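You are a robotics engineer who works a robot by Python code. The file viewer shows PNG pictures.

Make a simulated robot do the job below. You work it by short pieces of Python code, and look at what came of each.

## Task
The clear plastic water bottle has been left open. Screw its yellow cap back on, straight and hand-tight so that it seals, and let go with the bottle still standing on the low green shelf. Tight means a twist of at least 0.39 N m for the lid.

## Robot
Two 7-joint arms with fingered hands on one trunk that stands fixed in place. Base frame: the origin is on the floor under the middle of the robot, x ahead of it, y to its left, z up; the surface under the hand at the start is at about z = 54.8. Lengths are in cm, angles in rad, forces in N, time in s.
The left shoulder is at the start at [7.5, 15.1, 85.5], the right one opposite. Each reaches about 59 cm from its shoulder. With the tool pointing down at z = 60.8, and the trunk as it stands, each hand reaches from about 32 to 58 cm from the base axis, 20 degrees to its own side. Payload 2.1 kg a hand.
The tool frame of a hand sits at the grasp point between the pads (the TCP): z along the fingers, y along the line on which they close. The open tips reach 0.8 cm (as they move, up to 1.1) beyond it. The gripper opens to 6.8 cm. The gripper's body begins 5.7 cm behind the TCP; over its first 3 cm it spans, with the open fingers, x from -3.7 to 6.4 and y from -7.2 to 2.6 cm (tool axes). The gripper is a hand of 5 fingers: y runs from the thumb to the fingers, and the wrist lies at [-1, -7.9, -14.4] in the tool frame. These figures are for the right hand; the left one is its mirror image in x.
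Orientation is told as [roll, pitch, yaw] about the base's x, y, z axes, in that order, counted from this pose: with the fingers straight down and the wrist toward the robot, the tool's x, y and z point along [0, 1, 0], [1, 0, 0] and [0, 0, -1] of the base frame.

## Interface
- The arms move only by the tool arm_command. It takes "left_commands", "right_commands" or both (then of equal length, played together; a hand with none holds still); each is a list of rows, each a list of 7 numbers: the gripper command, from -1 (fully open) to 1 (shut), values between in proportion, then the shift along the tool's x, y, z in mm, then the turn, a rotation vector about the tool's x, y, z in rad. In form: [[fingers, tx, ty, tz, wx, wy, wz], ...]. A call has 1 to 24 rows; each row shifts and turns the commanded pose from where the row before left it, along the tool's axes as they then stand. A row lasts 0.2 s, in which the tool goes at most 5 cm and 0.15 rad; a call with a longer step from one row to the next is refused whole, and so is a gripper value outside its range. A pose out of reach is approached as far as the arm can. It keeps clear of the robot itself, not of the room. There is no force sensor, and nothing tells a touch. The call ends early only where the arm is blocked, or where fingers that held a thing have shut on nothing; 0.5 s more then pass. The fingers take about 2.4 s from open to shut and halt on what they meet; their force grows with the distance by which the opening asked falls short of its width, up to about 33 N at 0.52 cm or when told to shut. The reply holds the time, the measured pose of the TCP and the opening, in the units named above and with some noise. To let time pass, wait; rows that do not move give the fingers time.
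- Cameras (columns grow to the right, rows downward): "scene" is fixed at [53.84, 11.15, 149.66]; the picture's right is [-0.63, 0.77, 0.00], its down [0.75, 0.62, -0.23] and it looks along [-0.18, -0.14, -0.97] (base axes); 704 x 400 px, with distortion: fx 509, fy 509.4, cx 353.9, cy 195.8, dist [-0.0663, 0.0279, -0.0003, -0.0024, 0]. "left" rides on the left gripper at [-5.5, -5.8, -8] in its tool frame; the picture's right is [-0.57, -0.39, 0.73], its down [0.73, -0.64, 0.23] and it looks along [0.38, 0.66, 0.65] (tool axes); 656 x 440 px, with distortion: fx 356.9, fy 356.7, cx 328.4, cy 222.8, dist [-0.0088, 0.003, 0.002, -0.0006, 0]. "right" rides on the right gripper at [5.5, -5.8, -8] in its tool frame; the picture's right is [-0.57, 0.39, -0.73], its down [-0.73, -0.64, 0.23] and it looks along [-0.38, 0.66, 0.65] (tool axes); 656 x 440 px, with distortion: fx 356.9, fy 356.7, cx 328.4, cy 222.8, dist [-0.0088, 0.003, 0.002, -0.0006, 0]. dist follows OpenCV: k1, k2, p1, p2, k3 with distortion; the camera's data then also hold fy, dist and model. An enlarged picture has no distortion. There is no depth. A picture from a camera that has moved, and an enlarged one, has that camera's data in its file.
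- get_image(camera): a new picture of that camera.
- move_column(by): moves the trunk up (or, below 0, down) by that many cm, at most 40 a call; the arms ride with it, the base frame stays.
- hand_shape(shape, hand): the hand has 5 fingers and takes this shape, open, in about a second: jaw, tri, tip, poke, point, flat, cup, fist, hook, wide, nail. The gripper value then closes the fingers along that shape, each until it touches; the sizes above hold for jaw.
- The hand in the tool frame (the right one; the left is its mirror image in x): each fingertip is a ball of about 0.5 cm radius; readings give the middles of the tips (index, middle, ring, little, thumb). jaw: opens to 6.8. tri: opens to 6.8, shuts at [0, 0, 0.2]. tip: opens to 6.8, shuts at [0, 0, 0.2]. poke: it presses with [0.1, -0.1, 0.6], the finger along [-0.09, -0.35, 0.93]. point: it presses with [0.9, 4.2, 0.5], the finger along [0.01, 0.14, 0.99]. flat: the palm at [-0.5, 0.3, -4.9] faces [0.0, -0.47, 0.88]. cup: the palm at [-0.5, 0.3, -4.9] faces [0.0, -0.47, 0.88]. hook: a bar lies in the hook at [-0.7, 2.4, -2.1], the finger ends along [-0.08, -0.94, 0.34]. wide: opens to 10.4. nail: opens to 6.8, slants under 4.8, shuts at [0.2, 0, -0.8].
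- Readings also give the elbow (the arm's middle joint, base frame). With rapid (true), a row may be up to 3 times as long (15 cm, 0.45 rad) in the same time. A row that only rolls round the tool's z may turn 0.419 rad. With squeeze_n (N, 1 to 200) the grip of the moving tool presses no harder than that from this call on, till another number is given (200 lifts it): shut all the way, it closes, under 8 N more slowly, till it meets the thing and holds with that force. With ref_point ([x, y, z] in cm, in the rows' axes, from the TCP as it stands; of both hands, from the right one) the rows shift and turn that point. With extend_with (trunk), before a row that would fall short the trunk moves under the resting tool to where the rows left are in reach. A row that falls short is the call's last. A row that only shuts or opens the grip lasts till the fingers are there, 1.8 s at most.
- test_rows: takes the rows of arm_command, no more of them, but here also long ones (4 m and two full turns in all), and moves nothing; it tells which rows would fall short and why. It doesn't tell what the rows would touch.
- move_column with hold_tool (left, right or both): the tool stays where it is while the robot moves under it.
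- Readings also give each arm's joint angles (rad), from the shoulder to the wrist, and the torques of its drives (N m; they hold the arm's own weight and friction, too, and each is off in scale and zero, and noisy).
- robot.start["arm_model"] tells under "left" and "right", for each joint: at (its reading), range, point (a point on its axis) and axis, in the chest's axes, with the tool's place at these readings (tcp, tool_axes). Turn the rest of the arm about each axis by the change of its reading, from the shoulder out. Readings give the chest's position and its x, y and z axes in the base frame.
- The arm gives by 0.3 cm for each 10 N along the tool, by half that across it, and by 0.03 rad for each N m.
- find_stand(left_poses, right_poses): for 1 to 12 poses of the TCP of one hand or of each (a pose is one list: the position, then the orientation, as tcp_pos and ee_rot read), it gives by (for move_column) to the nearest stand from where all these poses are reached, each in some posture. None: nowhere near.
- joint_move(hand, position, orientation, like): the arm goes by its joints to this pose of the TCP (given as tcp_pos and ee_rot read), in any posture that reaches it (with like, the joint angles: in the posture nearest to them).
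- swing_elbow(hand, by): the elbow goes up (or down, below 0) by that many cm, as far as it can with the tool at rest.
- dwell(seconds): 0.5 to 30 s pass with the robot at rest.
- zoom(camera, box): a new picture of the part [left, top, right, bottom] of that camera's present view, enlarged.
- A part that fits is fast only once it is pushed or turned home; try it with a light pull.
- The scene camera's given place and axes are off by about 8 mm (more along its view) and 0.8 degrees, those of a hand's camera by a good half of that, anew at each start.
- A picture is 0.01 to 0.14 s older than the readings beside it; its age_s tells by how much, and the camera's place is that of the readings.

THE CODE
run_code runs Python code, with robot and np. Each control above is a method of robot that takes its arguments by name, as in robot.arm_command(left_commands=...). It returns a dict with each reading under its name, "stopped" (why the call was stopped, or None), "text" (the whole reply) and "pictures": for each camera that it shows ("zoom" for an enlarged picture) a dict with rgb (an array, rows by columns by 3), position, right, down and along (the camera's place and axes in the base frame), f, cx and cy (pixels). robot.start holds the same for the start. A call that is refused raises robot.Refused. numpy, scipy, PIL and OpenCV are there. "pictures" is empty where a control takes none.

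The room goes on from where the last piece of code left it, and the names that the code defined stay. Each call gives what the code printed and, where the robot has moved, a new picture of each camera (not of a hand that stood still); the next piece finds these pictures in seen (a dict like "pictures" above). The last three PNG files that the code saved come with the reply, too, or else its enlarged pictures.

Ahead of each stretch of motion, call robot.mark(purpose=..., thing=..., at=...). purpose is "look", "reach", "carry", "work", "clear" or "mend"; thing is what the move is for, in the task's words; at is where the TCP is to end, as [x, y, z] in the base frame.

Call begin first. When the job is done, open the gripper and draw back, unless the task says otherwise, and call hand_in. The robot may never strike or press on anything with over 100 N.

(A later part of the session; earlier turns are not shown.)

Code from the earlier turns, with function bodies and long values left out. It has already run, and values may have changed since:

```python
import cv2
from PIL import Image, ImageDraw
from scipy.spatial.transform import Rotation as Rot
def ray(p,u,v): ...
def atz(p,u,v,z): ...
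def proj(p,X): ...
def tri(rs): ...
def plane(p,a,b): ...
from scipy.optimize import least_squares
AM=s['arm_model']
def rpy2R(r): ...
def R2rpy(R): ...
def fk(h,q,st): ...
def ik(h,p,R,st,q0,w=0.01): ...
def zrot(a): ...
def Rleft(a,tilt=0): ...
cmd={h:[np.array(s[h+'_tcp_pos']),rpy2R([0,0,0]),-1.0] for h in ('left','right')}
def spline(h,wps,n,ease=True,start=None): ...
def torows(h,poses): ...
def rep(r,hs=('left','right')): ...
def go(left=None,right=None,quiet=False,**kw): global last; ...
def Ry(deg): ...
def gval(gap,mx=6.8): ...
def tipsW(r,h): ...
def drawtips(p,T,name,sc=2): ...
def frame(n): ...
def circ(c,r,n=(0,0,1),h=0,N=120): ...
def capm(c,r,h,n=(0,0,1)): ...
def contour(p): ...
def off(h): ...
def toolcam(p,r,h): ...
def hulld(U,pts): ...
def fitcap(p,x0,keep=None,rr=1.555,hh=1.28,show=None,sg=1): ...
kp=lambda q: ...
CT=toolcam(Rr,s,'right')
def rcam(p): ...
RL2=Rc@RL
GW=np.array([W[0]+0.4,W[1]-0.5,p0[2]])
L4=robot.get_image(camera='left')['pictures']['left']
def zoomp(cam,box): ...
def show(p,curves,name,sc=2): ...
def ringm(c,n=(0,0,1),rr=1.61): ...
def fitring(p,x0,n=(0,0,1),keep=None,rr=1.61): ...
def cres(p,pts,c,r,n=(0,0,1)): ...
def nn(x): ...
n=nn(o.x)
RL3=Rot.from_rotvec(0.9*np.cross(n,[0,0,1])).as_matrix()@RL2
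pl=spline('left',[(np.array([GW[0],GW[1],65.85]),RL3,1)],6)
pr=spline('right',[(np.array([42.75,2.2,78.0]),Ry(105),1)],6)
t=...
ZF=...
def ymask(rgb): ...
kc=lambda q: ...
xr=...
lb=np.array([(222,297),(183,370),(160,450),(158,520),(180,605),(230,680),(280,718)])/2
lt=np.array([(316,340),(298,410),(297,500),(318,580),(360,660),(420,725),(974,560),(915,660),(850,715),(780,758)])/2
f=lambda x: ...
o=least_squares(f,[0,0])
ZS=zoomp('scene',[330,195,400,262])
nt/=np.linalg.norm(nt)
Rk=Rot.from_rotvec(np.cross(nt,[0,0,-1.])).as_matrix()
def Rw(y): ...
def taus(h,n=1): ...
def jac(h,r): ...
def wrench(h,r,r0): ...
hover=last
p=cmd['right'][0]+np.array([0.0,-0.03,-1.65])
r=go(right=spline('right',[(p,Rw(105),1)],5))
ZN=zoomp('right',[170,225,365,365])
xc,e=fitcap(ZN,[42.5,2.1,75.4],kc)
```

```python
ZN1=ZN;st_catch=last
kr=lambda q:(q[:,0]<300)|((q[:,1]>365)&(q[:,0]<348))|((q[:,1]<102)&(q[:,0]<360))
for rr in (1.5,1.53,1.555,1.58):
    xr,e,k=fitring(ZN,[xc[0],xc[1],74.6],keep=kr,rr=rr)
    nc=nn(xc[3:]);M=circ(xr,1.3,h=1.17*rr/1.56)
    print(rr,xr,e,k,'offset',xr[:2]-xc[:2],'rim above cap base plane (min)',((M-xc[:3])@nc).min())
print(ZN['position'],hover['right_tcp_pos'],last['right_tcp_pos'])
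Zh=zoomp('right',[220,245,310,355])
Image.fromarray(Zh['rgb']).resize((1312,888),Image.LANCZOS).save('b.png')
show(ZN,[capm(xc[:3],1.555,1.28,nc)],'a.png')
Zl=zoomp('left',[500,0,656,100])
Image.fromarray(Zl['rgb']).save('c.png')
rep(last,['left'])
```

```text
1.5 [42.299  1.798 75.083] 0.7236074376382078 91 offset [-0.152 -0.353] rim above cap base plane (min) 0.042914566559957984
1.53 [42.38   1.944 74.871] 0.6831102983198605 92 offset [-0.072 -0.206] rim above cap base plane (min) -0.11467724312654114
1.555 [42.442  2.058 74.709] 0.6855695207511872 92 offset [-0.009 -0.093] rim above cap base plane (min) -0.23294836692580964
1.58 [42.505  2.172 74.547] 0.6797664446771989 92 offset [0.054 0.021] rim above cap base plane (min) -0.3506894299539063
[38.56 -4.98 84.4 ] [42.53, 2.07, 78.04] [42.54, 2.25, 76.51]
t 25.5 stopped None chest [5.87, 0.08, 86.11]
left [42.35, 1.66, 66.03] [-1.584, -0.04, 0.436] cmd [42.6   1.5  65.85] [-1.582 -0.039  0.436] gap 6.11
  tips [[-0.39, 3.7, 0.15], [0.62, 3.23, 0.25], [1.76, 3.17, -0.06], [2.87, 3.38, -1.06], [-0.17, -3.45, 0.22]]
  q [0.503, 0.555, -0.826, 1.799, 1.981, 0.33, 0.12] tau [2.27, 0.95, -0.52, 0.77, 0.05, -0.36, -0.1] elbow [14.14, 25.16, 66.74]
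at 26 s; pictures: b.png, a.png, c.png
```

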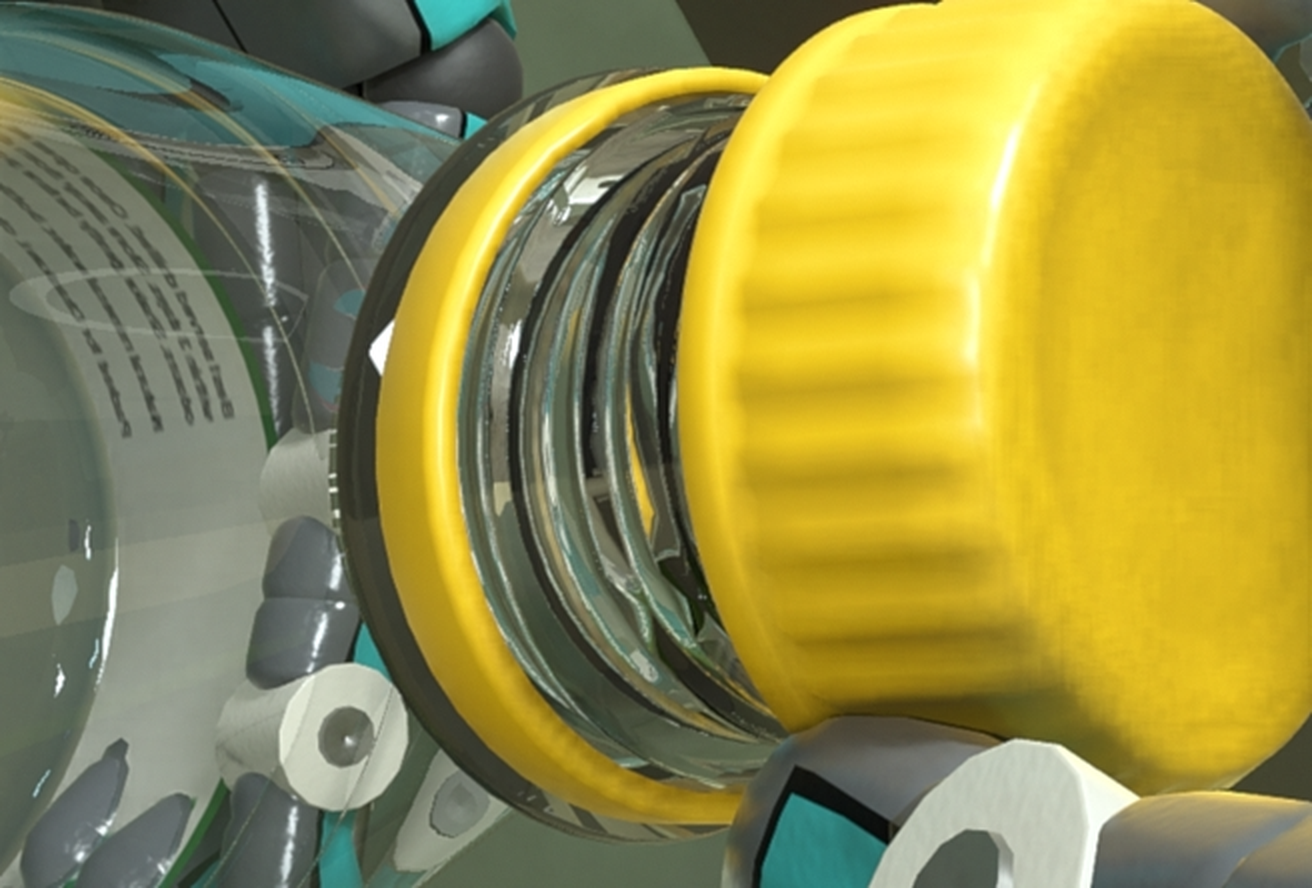

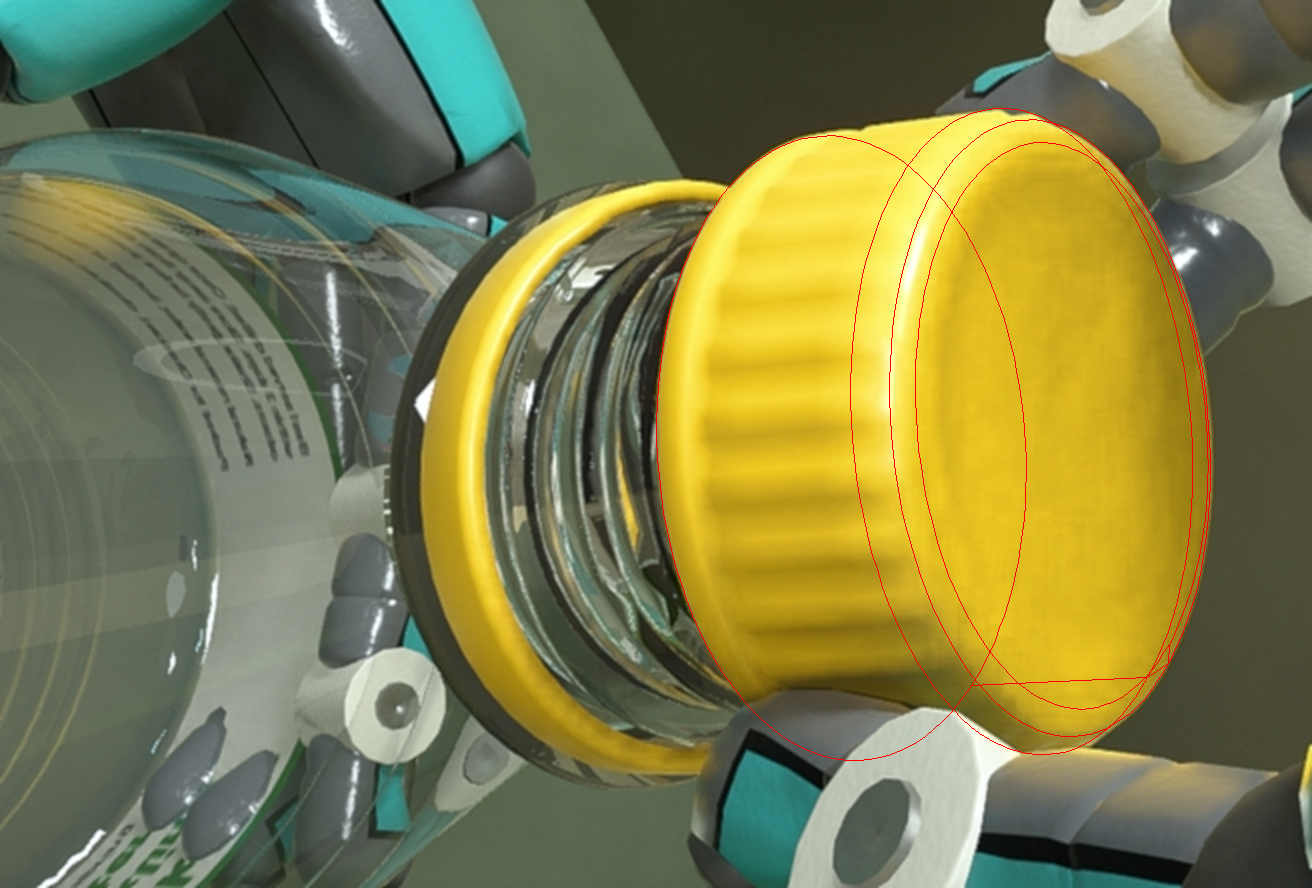

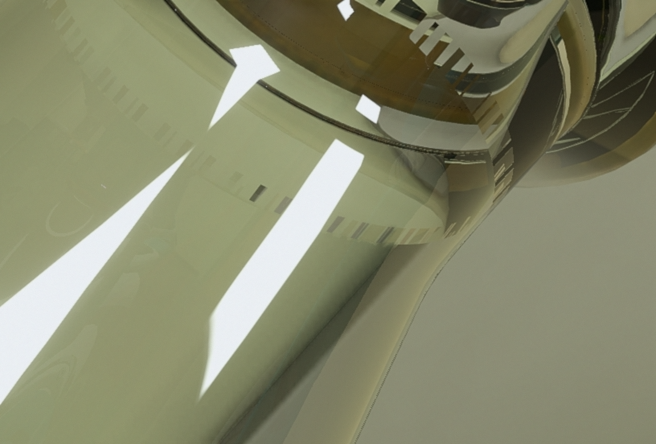

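```python
def ringpts(p,x,keep,rr=1.53):
    v,u=np.nonzero(ymask(p['rgb']));q=np.stack([u,v],1).astype(float);q=q[keep(q)]
    c=proj(p,x)[0];dd=hulld(proj(p,ringm(x,rr=rr)),q);k=np.abs(dd)<6
    qq=q[k];an=(np.degrees(np.arctan2(*(qq-c).T))//1.5).astype(int)
    return np.array([qq[an==i][np.argmax(dd[k][an==i])] for i in np.unique(an)])
def ring2(c,rb=1.5,hb=0.36,rm=1.555): return np.r_[circ(c,rb,h=-hb),circ(c,rm,h=-0.08),circ(c,rm-0.06,h=0)]
xr,e,k=fitring(ZN,[xc[0],xc[1],74.6],keep=kr,rr=1.53)
P=ringpts(Zh,xr,lambda q:(q[:,0]<300)|((q[:,1]>392)&(q[:,0]<362))|((q[:,1]<50)&(q[:,0]<378)))
for hb in (0.32,0.4):
    f=lambda x:hulld(proj(Zh,ring2(x[:3],x[3],hb)),P)+0.3
    o=least_squares(f,np.r_[xr,1.5],loss='soft_l1');print(hb,o.x,np.median(abs(o.fun)),o.x[:2]-xc[:2])
show(Zh,[ring2(o.x[:3],o.x[3],hb),circ(o.x[:3],1.24,h=1.12)],'a.png')
```

```text
0.32 [42.39   1.957 74.862  1.533] 0.6575141079988611 [-0.062 -0.193]
0.4 [42.404  1.984 74.902  1.538] 0.6495726807931874 [-0.047 -0.167]
at 26 s; pictures: a.png
```

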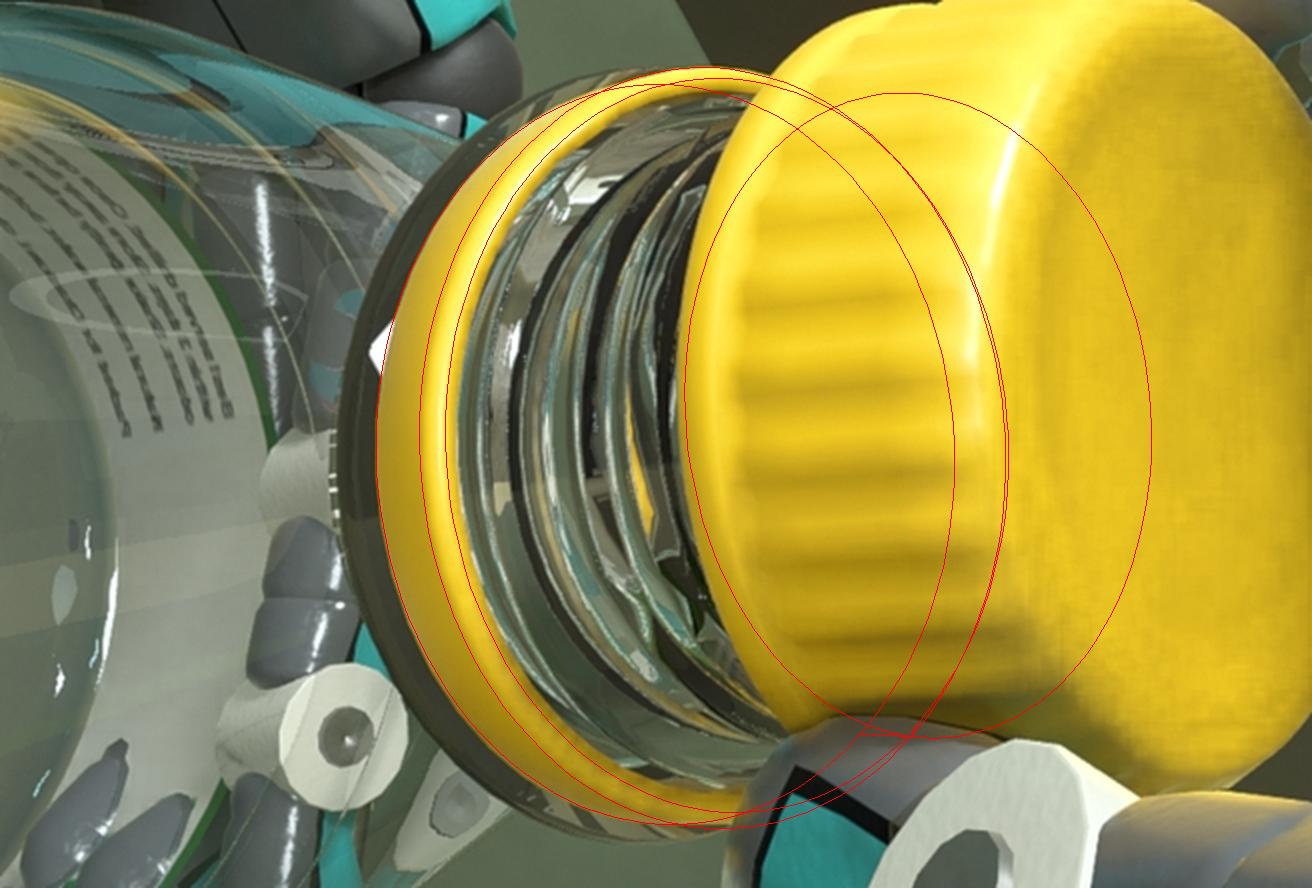

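```python
robot.mark(purpose='mend',thing='yellow cap',at=[42.45,2.0,77.2])
p=cmd['right'][0]+np.array([-0.09,-0.24,0.85])
r=go(right=spline('right',[(p,Rw(105),1)],3))
def meas(name='a.png',z0=76.3):
    global ZN,xc,xr
    ZN=zoomp('right',[170,225,365,365])
    Image.fromarray(ZN['rgb']).resize((1312,888),Image.LANCZOS).save(name)
meas()
print(ZN['position'])
```

```text
t 26.6 stopped None chest [5.94, 0.05, 85.95]
right [42.55, 1.88, 77.16] [-0.009, -0.012, 1.831] cmd [42.66  1.93 77.2 ] [-0.012 -0.015  1.833] gap 2.14
  tips [[0.48, 1.76, 0.3], [-0.73, 1.38, 0.3], [-1.69, -0.28, -4.32], [-2.42, -0.32, -4.73], [0.18, -1.86, 0.21]]
  q [1.789, 0.211, -1.166, 1.025, 1.887, -1.531, -0.984] tau [6.91, 0.04, 2.1, 0.42, 0.15, 0.09, 0.05] elbow [29.41, -17.55, 85.95]
[38.66 -5.2  85.02]
at 27 s; pictures: scene, right, a.png
```

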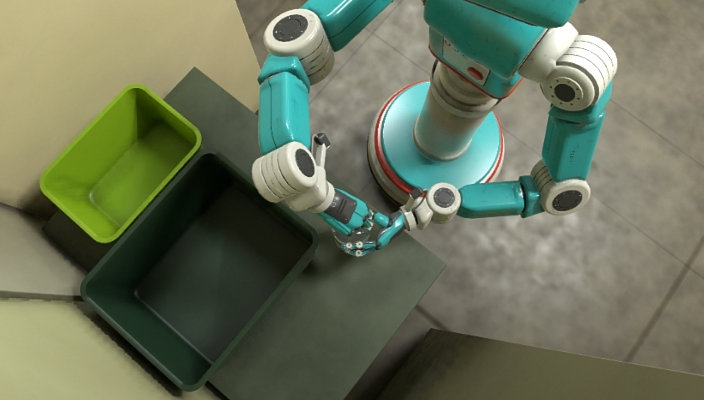

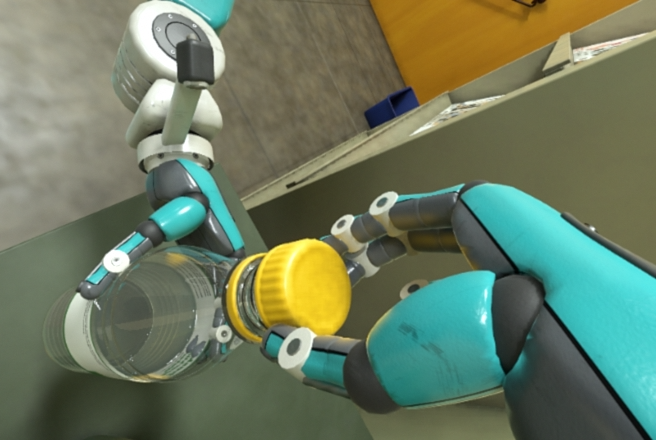

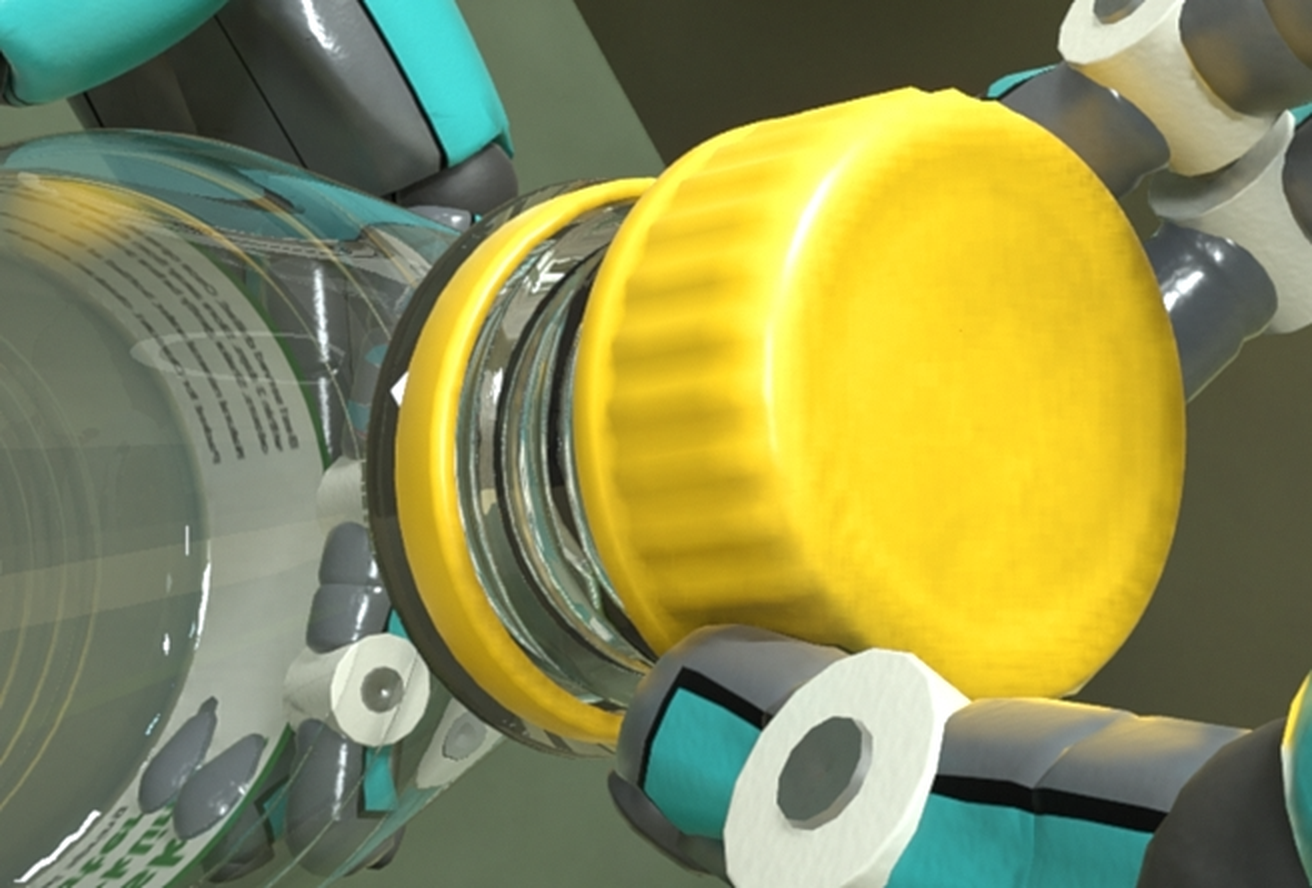

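```python
def split(p,xc0,xr0,thumb):
    """edge points of cap and ring; thumb: polygon to leave out (picture px)"""
    cs,_=cv2.findContours(ymask(p['rgb']).astype('uint8'),cv2.RETR_LIST,cv2.CHAIN_APPROX_NONE)
    q=np.concatenate([c[:,0] for c in cs if len(c)>100]).astype(float)
    poly=np.array(thumb,np.float32)
    return q[[cv2.pointPolygonTest(poly,(float(a),float(b)),False)<0 for a,b in q]]
def fitboth(p,xc0,xr0,thumb,name='a.png'):
    q=split(p,xc0,xr0,thumb);x=np.r_[xc0,0,0];y=np.array(xr0,float)
    for tol in (14,6,3):
        dc=lambda x,q:hulld(proj(p,capm(x[:3],1.555,1.28,(x[3],x[4],1))),q)+0.3
        P=q[np.abs(dc(x,q))<tol];o=least_squares(dc,x,args=(P,),loss='cauchy',f_scale=tol/4);x=o.x
    q2=q[dc(x,q)>4]
    for tol in (12,5,3):
        dr=lambda y,q:hulld(proj(p,ring2(y,1.535,0.36)),q)+0.3
        P2=q2[np.abs(dr(y,q2))<tol];o2=least_squares(dr,y,args=(P2,),loss='cauchy',f_scale=tol/4);y=o2.x
    show(p,[capm(x[:3],1.555,1.28,(x[3],x[4],1)),ring2(y,1.535,0.36)],name)
    print('cap',x,len(P),np.median(abs(o.fun)),'ring',y,len(P2),np.median(abs(o2.fun)),'ring-cap',y-x[:3])
    return x,y
thumb=[(300,444),(305,345),(330,315),(350,305),(460,315),(500,340),(600,340),(600,444)]
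xc,xr=fitboth(ZN,atz(ZN,795/2,420/2,76.2),atz(ZN,655/2,458/2,74.8),thumb)
```

```text
cap [42.396  1.943 76.265  0.005  0.012] 692 0.3109135213340039 ring [42.493  2.023 74.93 ] 366 0.4315302183013685 ring-cap [ 0.096  0.08  -1.335]
at 27 s; pictures: a.png
```

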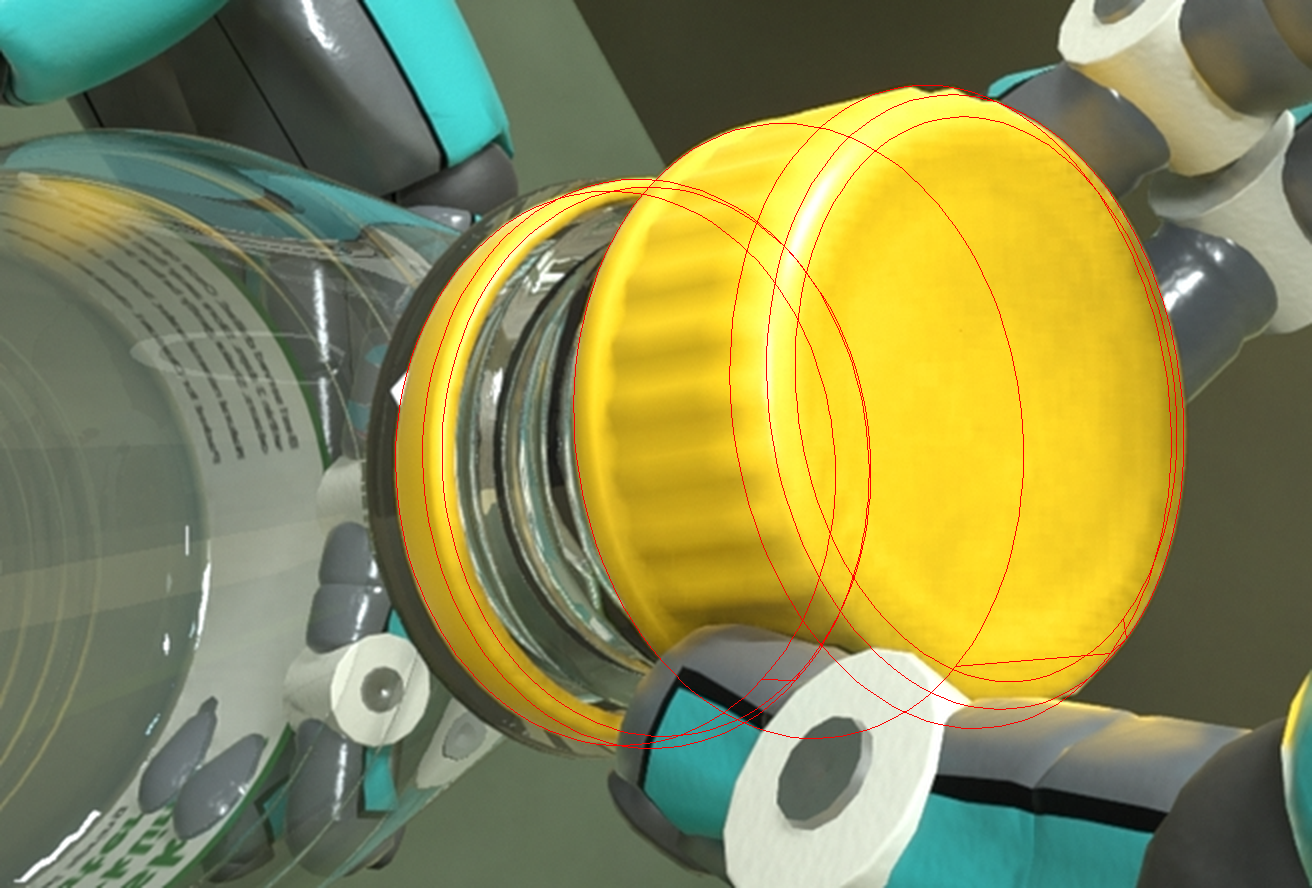

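```python
hover=last
robot.mark(purpose='carry',thing='yellow cap',at=[42.55,1.95,76.5])
p=cmd['right'][0]+np.array([0.06,0.02,-0.6])
r=go(right=spline('right',[(p,Rw(105),1)],3))
meas()
xc,xr=fitboth(ZN,atz(ZN,800/2,420/2,75.7),xr,thumb)
```

```text
t 27.6 stopped None chest [5.95, 0.04, 85.95]
right [42.46, 1.91, 76.49] [-0.009, -0.012, 1.831] cmd [42.72  1.95 76.6 ] [-0.012 -0.015  1.833] gap 2.09
  tips [[0.48, 1.76, 0.3], [-0.69, 1.5, 0.26], [-1.69, -0.28, -4.32], [-2.42, -0.32, -4.73], [-0.09, -1.78, 0.21]]
  q [1.77, 0.218, -1.169, 1.042, 1.878, -1.517, -0.986] tau [6.75, 0.36, 2.01, 0.34, 0.14, 0.13, -0.01] elbow [29.16, -17.5, 85.63]
cap [42.188  1.798 75.802 -0.018 -0.29 ] 506 0.6316154319587042 ring [42.341  1.993 74.962] 302 0.37430124244231705 ring-cap [ 0.154  0.195 -0.841]
at 28 s; pictures: scene, right, a.png
```

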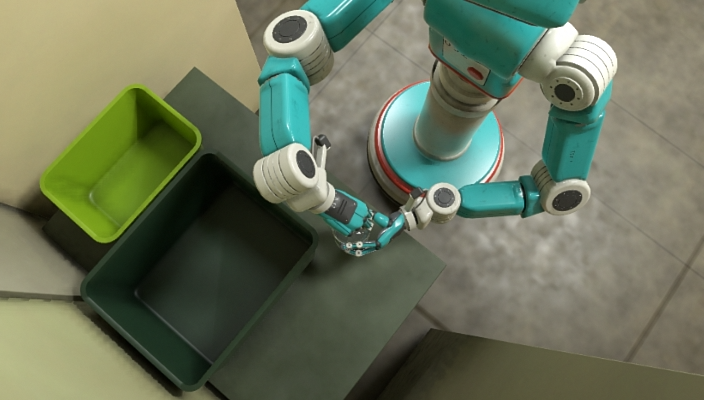

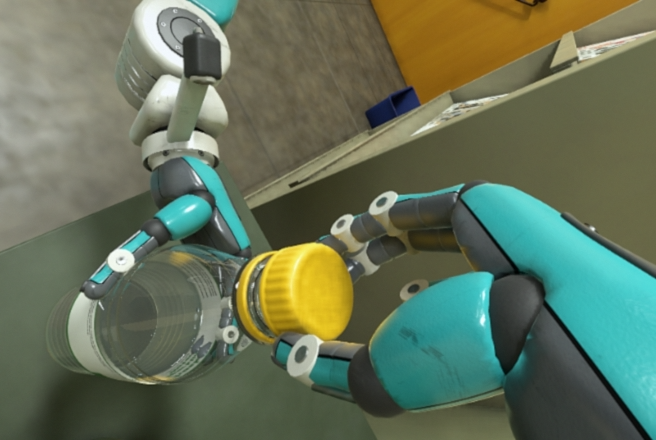

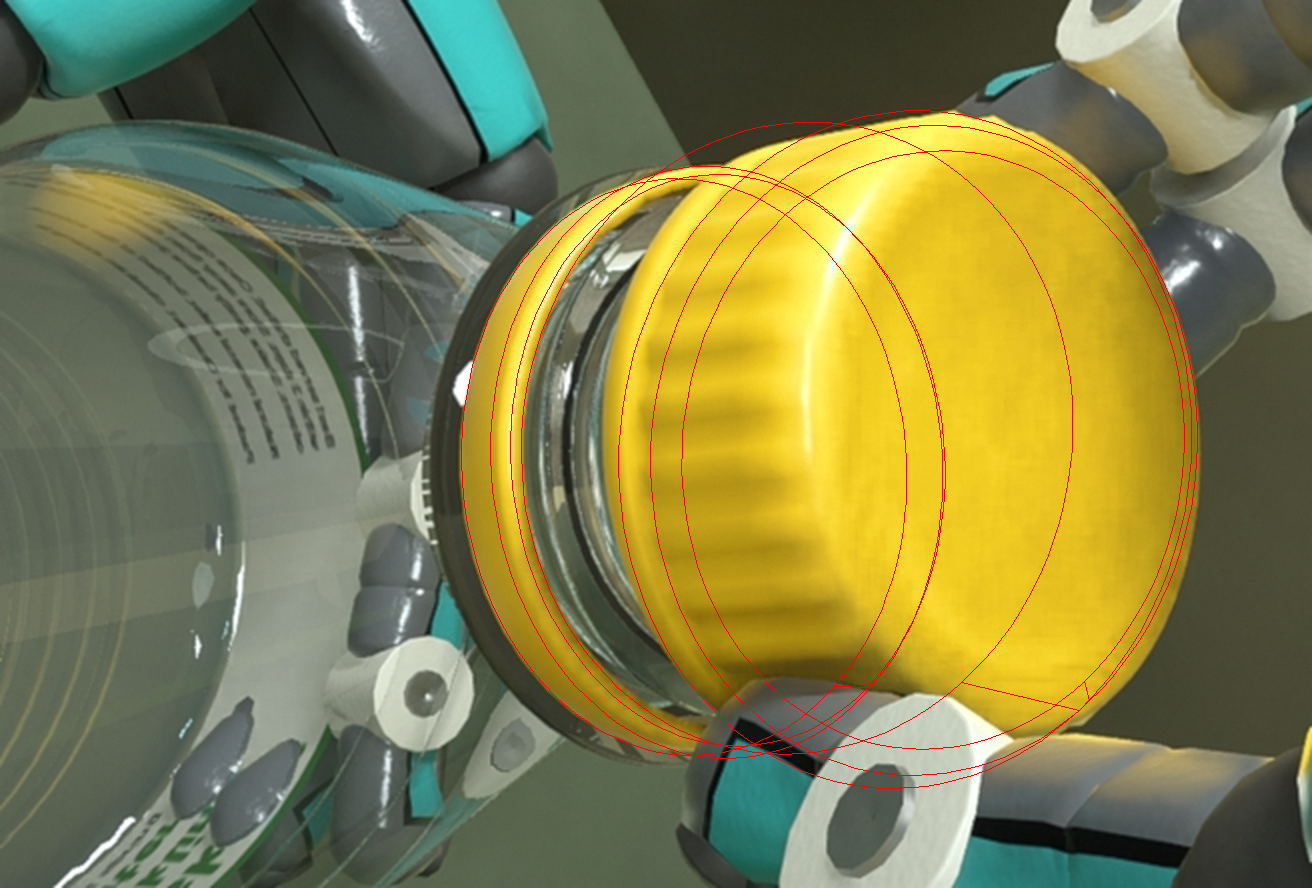

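```python
def capguess(p,t=(0.12,0.04,0.95)):
    v=np.array(t)-CT['position'];return p['position']+sum(p[k]*(v@CT[k]) for k in ('right','down','along'))
thumb=[(335,444),(345,360),(365,335),(400,330),(480,335),(520,358),(600,358),(600,444)]
xc,xr=fitboth(ZN,capguess(ZN),xr,thumb,'b.png')
if np.hypot(*xc[3:])<0.06:
    p=cmd['right'][0]+np.array([0,0,-0.45])
    r=go(right=spline('right',[(p,Rw(105),1)],3))
    meas()
    xc,xr=fitboth(ZN,capguess(ZN),xr,thumb)
    Image.fromarray(ZN['rgb']).resize((1312,888),Image.LANCZOS).save('c.png')
```

```text
cap [42.39   2.047 75.609  0.032  0.036] 714 0.337523707256355 ring [42.367  2.06  74.853] 379 0.5339738833200556 ring-cap [-0.023  0.013 -0.756]
t 28.5 stopped None chest [5.93, 0.05, 85.95]
right [42.5, 1.93, 76.22] [-0.009, -0.012, 1.831] cmd [42.72  1.95 76.15] [-0.012 -0.015  1.833] gap 2.16
  tips [[0.48, 1.76, 0.3], [-0.62, 1.39, 0.35], [-1.69, -0.28, -4.32], [-2.42, -0.32, -4.73], [-0.09, -1.78, 0.21]]
  q [1.763, 0.22, -1.171, 1.042, 1.874, -1.511, -0.991] tau [5.9, 0.06, 1.58, -0.06, -0.24, -0.08, -0.05] elbow [29.37, -17.43, 85.21]
cap [42.508  2.068 75.336  0.004  0.011] 702 0.3726365924281936 ring [42.507  2.024 74.916] 327 0.4405433521700168 ring-cap [-0.001 -0.045 -0.42 ]
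at 28 s; pictures: scene, b.png, a.png, c.png
```

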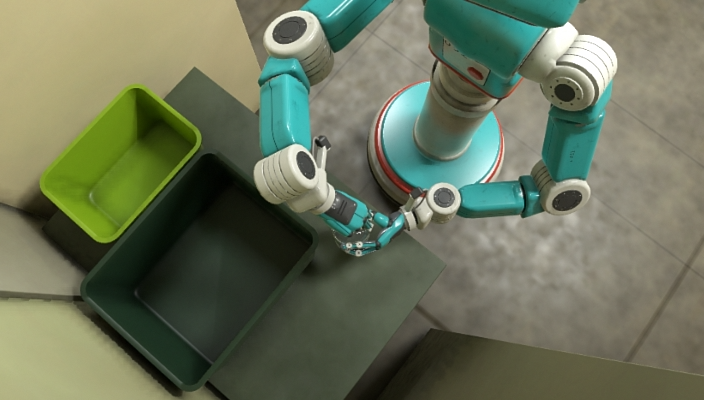

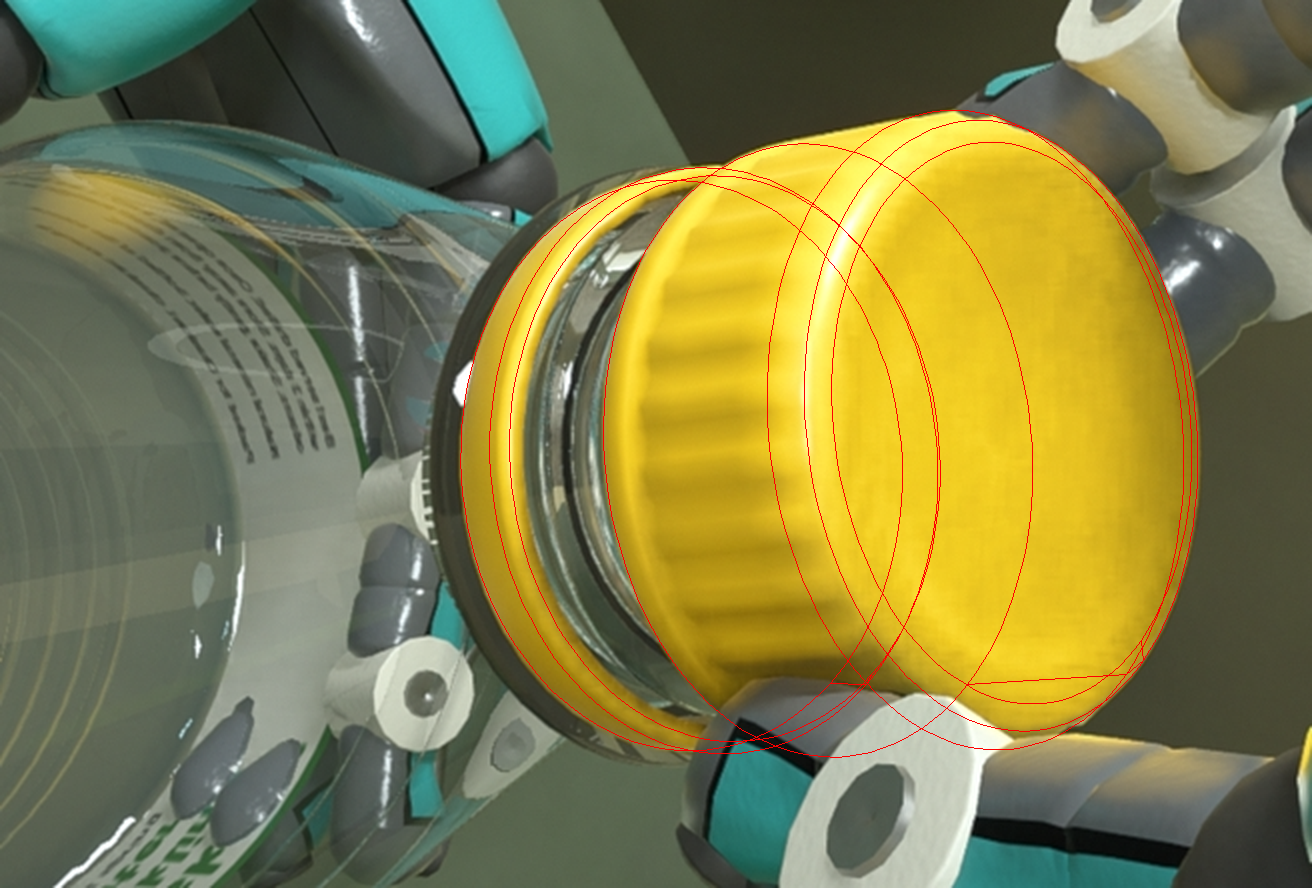

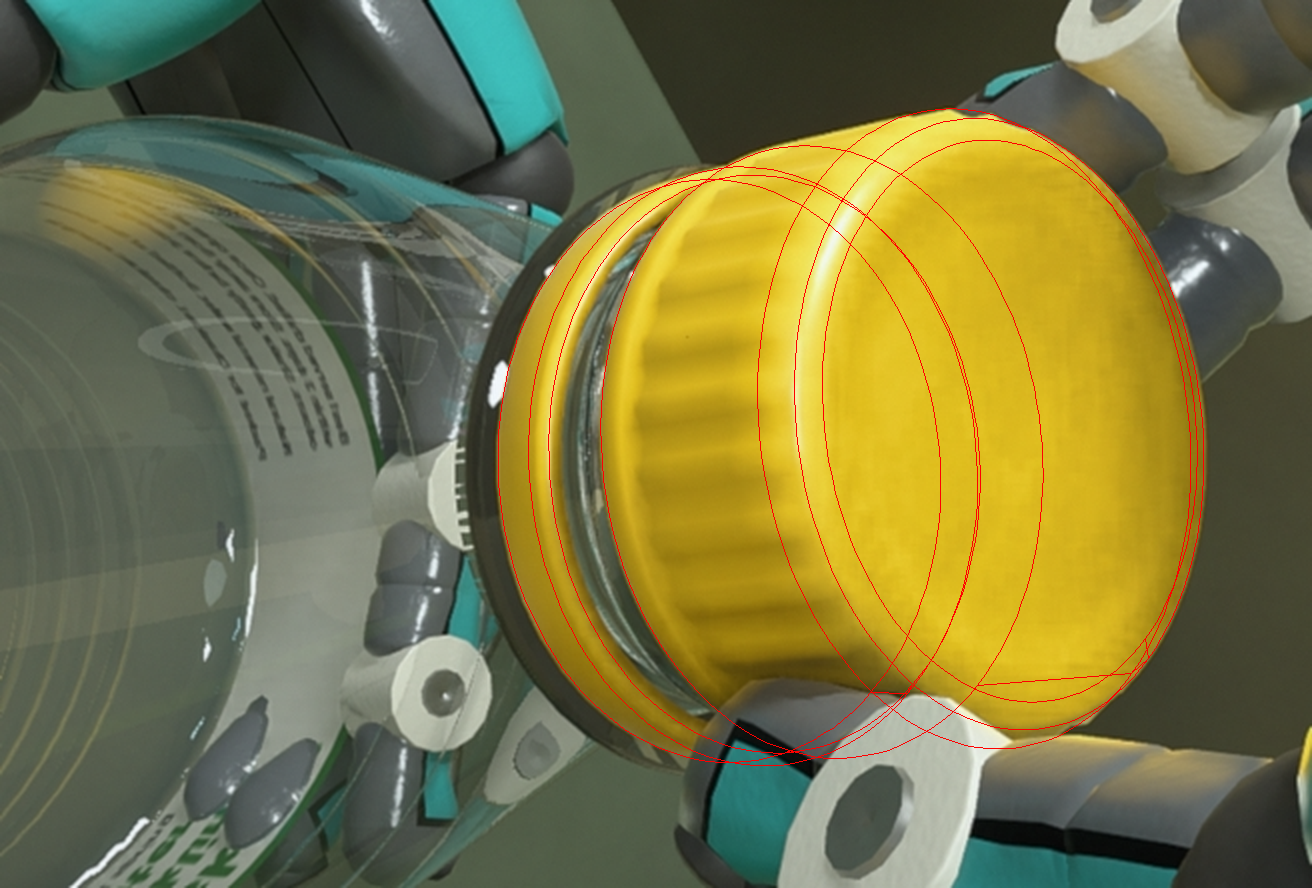

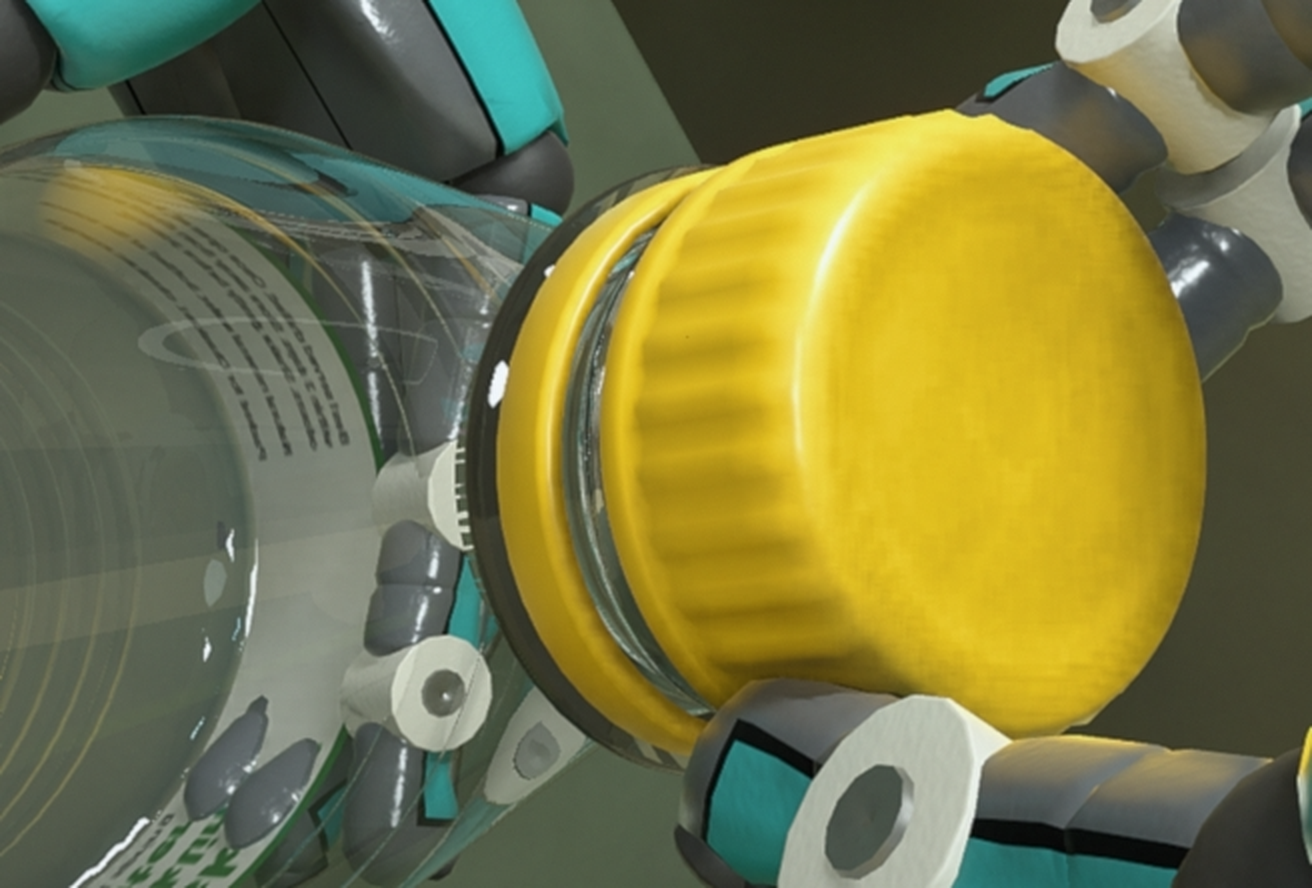

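```python
ct=np.array([0.05,0,0]);AX=cmd['right'][0]+Rw(105)@ct
def turn(y0,y1,z0,z1,n,g=1,Rf=None):
    Rf=Rf or Rw
    v=np.ones(n)
    if n>=6: v[0]=v[-1]=0.5
    u=np.cumsum(v)/v.sum();out=[]
    for a in u:
        R=Rf(y0+(y1-y0)*a);out.append((np.array([AX[0],AX[1],z0+(z1-z0)*a])-R@ct,R,g))
    return out
robot.mark(purpose='work',thing='yellow cap',at=[42.5,1.95,76.05])
r=go(right=turn(105,-75,76.1,75.95,24))
meas()
xc,xr=fitboth(ZN,capguess(ZN),capguess(ZN)-[0,0,0.3],thumb)
Image.fromarray(ZN['rgb']).resize((1312,888),Image.LANCZOS).save('c.png')
rep(r,['left'])
Image.fromarray(robot.get_image(camera='left')['pictures']['left']['rgb']).save('b.png')
```

```text
t 33.6 stopped None chest [5.89, 0.03, 85.91]
right [42.39, 1.87, 75.93] [-0.017, -0.015, -1.303] cmd [42.623  1.924 75.951] [-0.012 -0.015 -1.309] gap 2.15
  tips [[0.6, 1.53, 0.3], [-0.65, 1.38, 0.25], [-1.69, -0.28, -4.32], [-2.42, -0.32, -4.73], [0.04, -1.98, 0.18]]
  q [2.054, -0.243, -1.721, 0.871, 1.4, -2.04, 2.281] tau [5.6, 0.5, 1.2, -0.72, -0.27, 0.78, 0.13] elbow [27.63, -7.36, 89.81]
cap [42.334  1.962 75.285  0.026  0.07 ] 628 0.5529875698477327 ring [42.24   1.755 74.822] 179 0.4265484501139866 ring-cap [-0.094 -0.207 -0.463]
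t 33.6 stopped None chest [5.89, 0.03, 85.91]
left [42.23, 1.72, 66.07] [-1.585, -0.033, 0.434] cmd [42.6   1.5  65.85] [-1.582 -0.039  0.436] gap 6.33
  tips [[-0.45, 3.83, 0.22], [0.7, 3.27, 0.4], [1.79, 3.28, 0.1], [2.83, 3.27, -1.0], [-0.06, -3.29, 0.34]]
  q [0.513, 0.56, -0.833, 1.803, 2.005, 0.333, 0.11] tau [1.33, 0.85, -1.14, 1.59, -0.23, -0.61, -0.22] elbow [14.25, 25.27, 66.95]
at 34 s; pictures: scene, right, a.png, c.png, b.png
```

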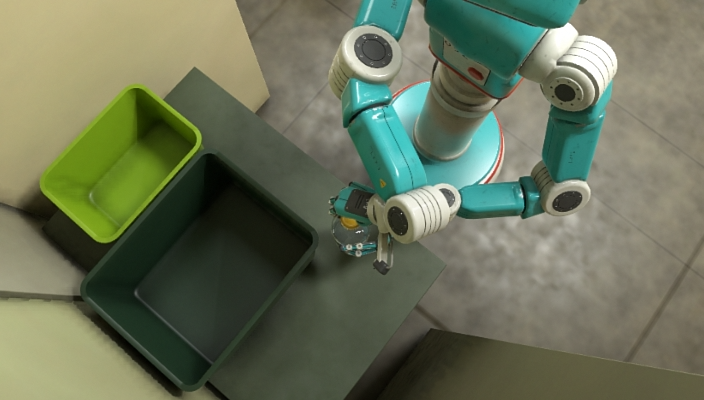

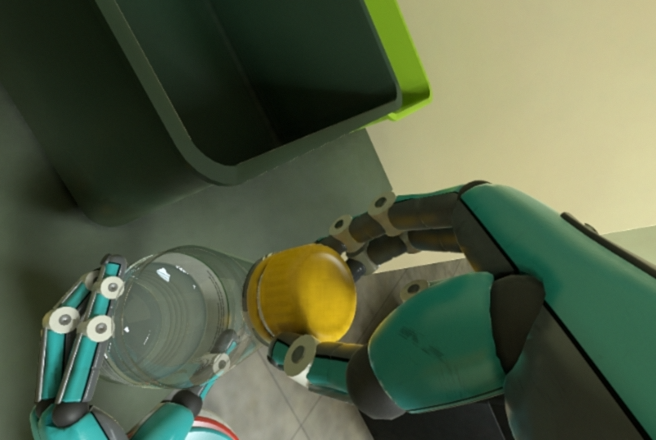

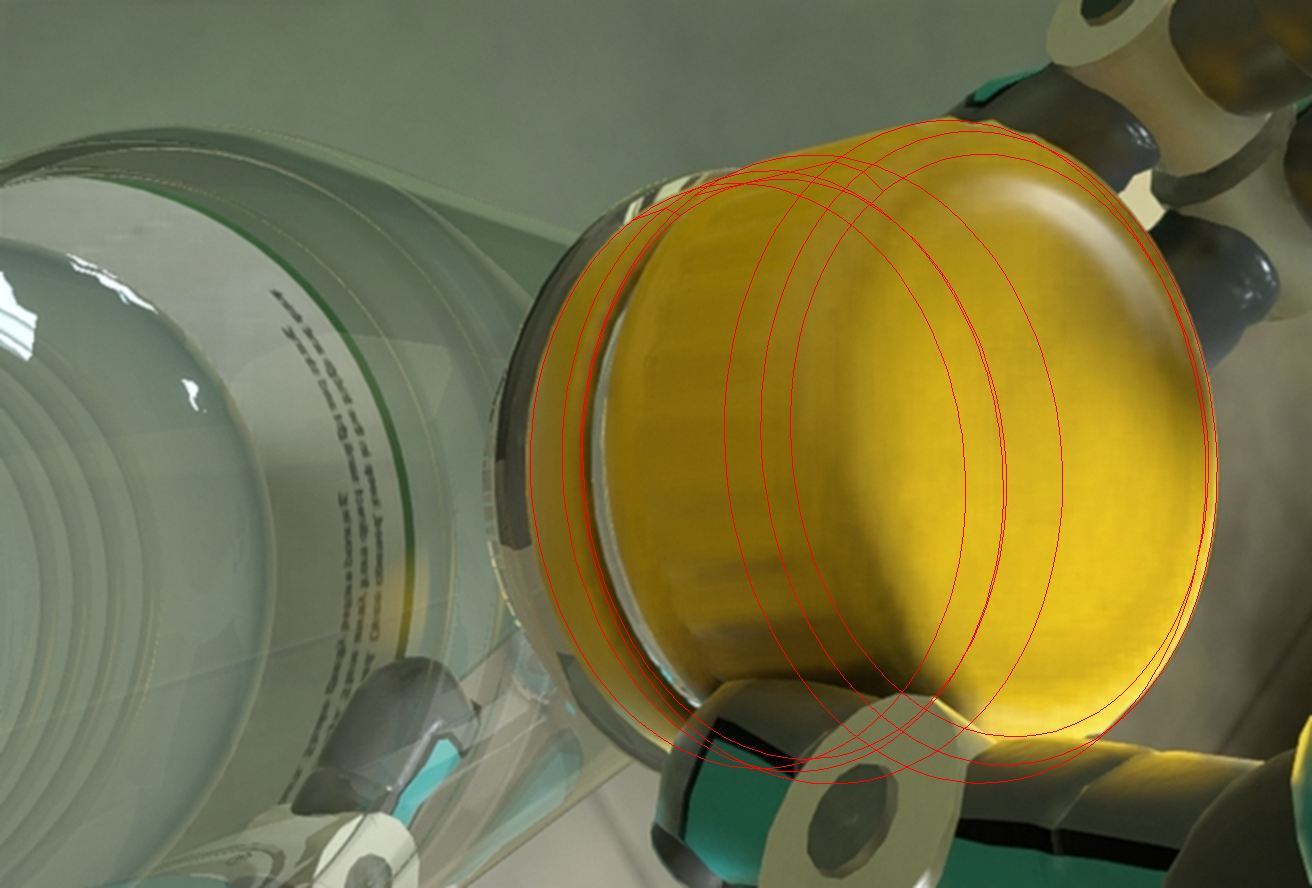

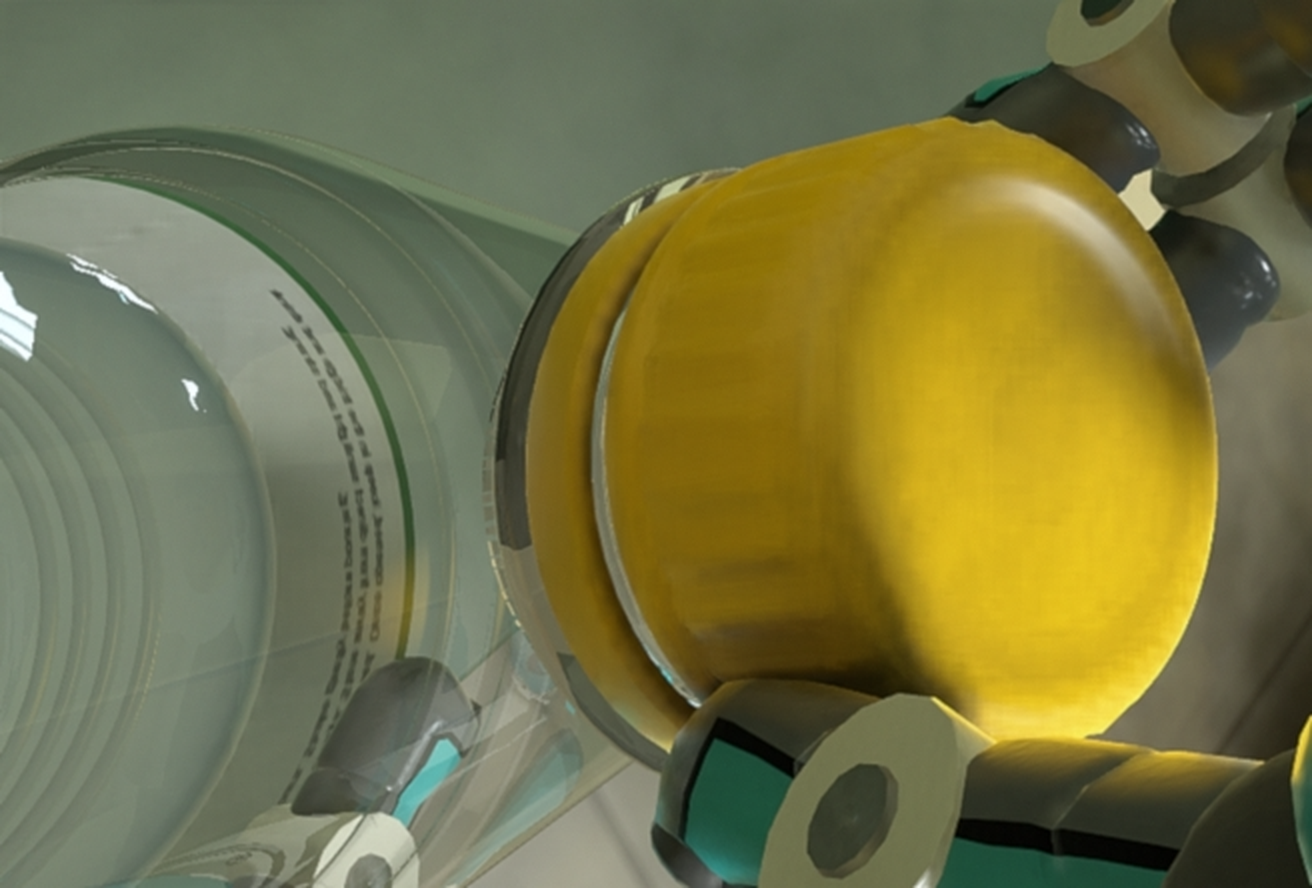

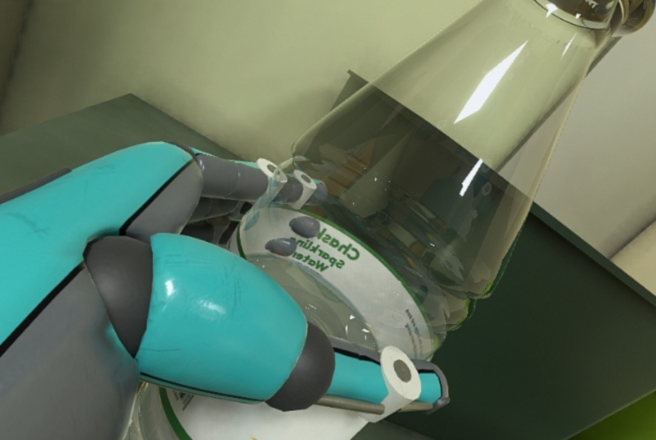

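```python
Lref=L4
ct=np.array([0.0,-0.05,0]);AX=np.array([42.68,1.93,0])
g=gval(4.8)
rows=[(cmd['right'][0],cmd['right'][1],g)]+turn(-75,-72,76.0,76.0,1,g,Ry)+turn(-72,105,76.0,76.0,16,g,Ry)
r=go(right=rows)
free105=r
meas()
thumb2=[(250,444),(300,395),(620,385),(620,444)]
xc,xr=fitboth(ZN,capguess(ZN,(0.1,0,0.9)),capguess(ZN,(0.1,0,0.9))-[0,0,0.25],thumb2)
print('cap minus expected',xc[:3]-capguess(ZN,(0.1,0,0.9)))
Image.fromarray(ZN['rgb']).resize((1312,888),Image.LANCZOS).save('c.png')
rep(r,['left'])
L5=robot.get_image(camera='left')['pictures']['left'];Image.fromarray(L5['rgb']).save('b.png')
```

```text
t 38.2 stopped None chest [6.12, 0.1, 85.98]
right [42.48, 1.92, 75.9] [0.004, -0.001, 1.839] cmd [42.667  1.978 76.   ] [0.    0.    1.833] gap 4.99
  tips [[0.66, 2.89, 0.39], [-0.54, 2.82, 0.18], [-1.71, -0.39, -3.7], [-2.43, -0.57, -4.1], [0.02, -3.01, 0.18]]
  q [1.838, 0.23, -1.339, 1.023, 2.016, -1.447, -1.03] tau [7.41, 0.18, 2.03, 0.36, 0.05, 0.14, 0.03] elbow [29.6, -17.9, 86.4]
cap [42.457  2.036 75.159 -0.    -0.052] 806 0.6011533984047901 ring [42.541  2.151 74.724] 356 0.576661663694864 ring-cap [ 0.084  0.115 -0.435]
cap minus expected [0.053 0.043 0.113]
t 38.2 stopped None chest [6.12, 0.1, 85.98]
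left [42.36, 1.57, 65.95] [-1.581, -0.037, 0.434] cmd [42.6   1.5  65.85] [-1.582 -0.039  0.436] gap 6.21
  tips [[-0.37, 3.78, 0.23], [0.72, 3.22, 0.38], [1.67, 3.25, 0.04], [2.83, 3.27, -1.0], [-0.23, -3.42, 0.22]]
  q [0.503, 0.555, -0.827, 1.801, 1.983, 0.33, 0.119] tau [1.48, 1.27, 0.27, 0.58, -0.09, -0.18, -0.04] elbow [14.34, 25.14, 67.23]
at 38 s; pictures: scene, right, a.png, c.png, b.png
```

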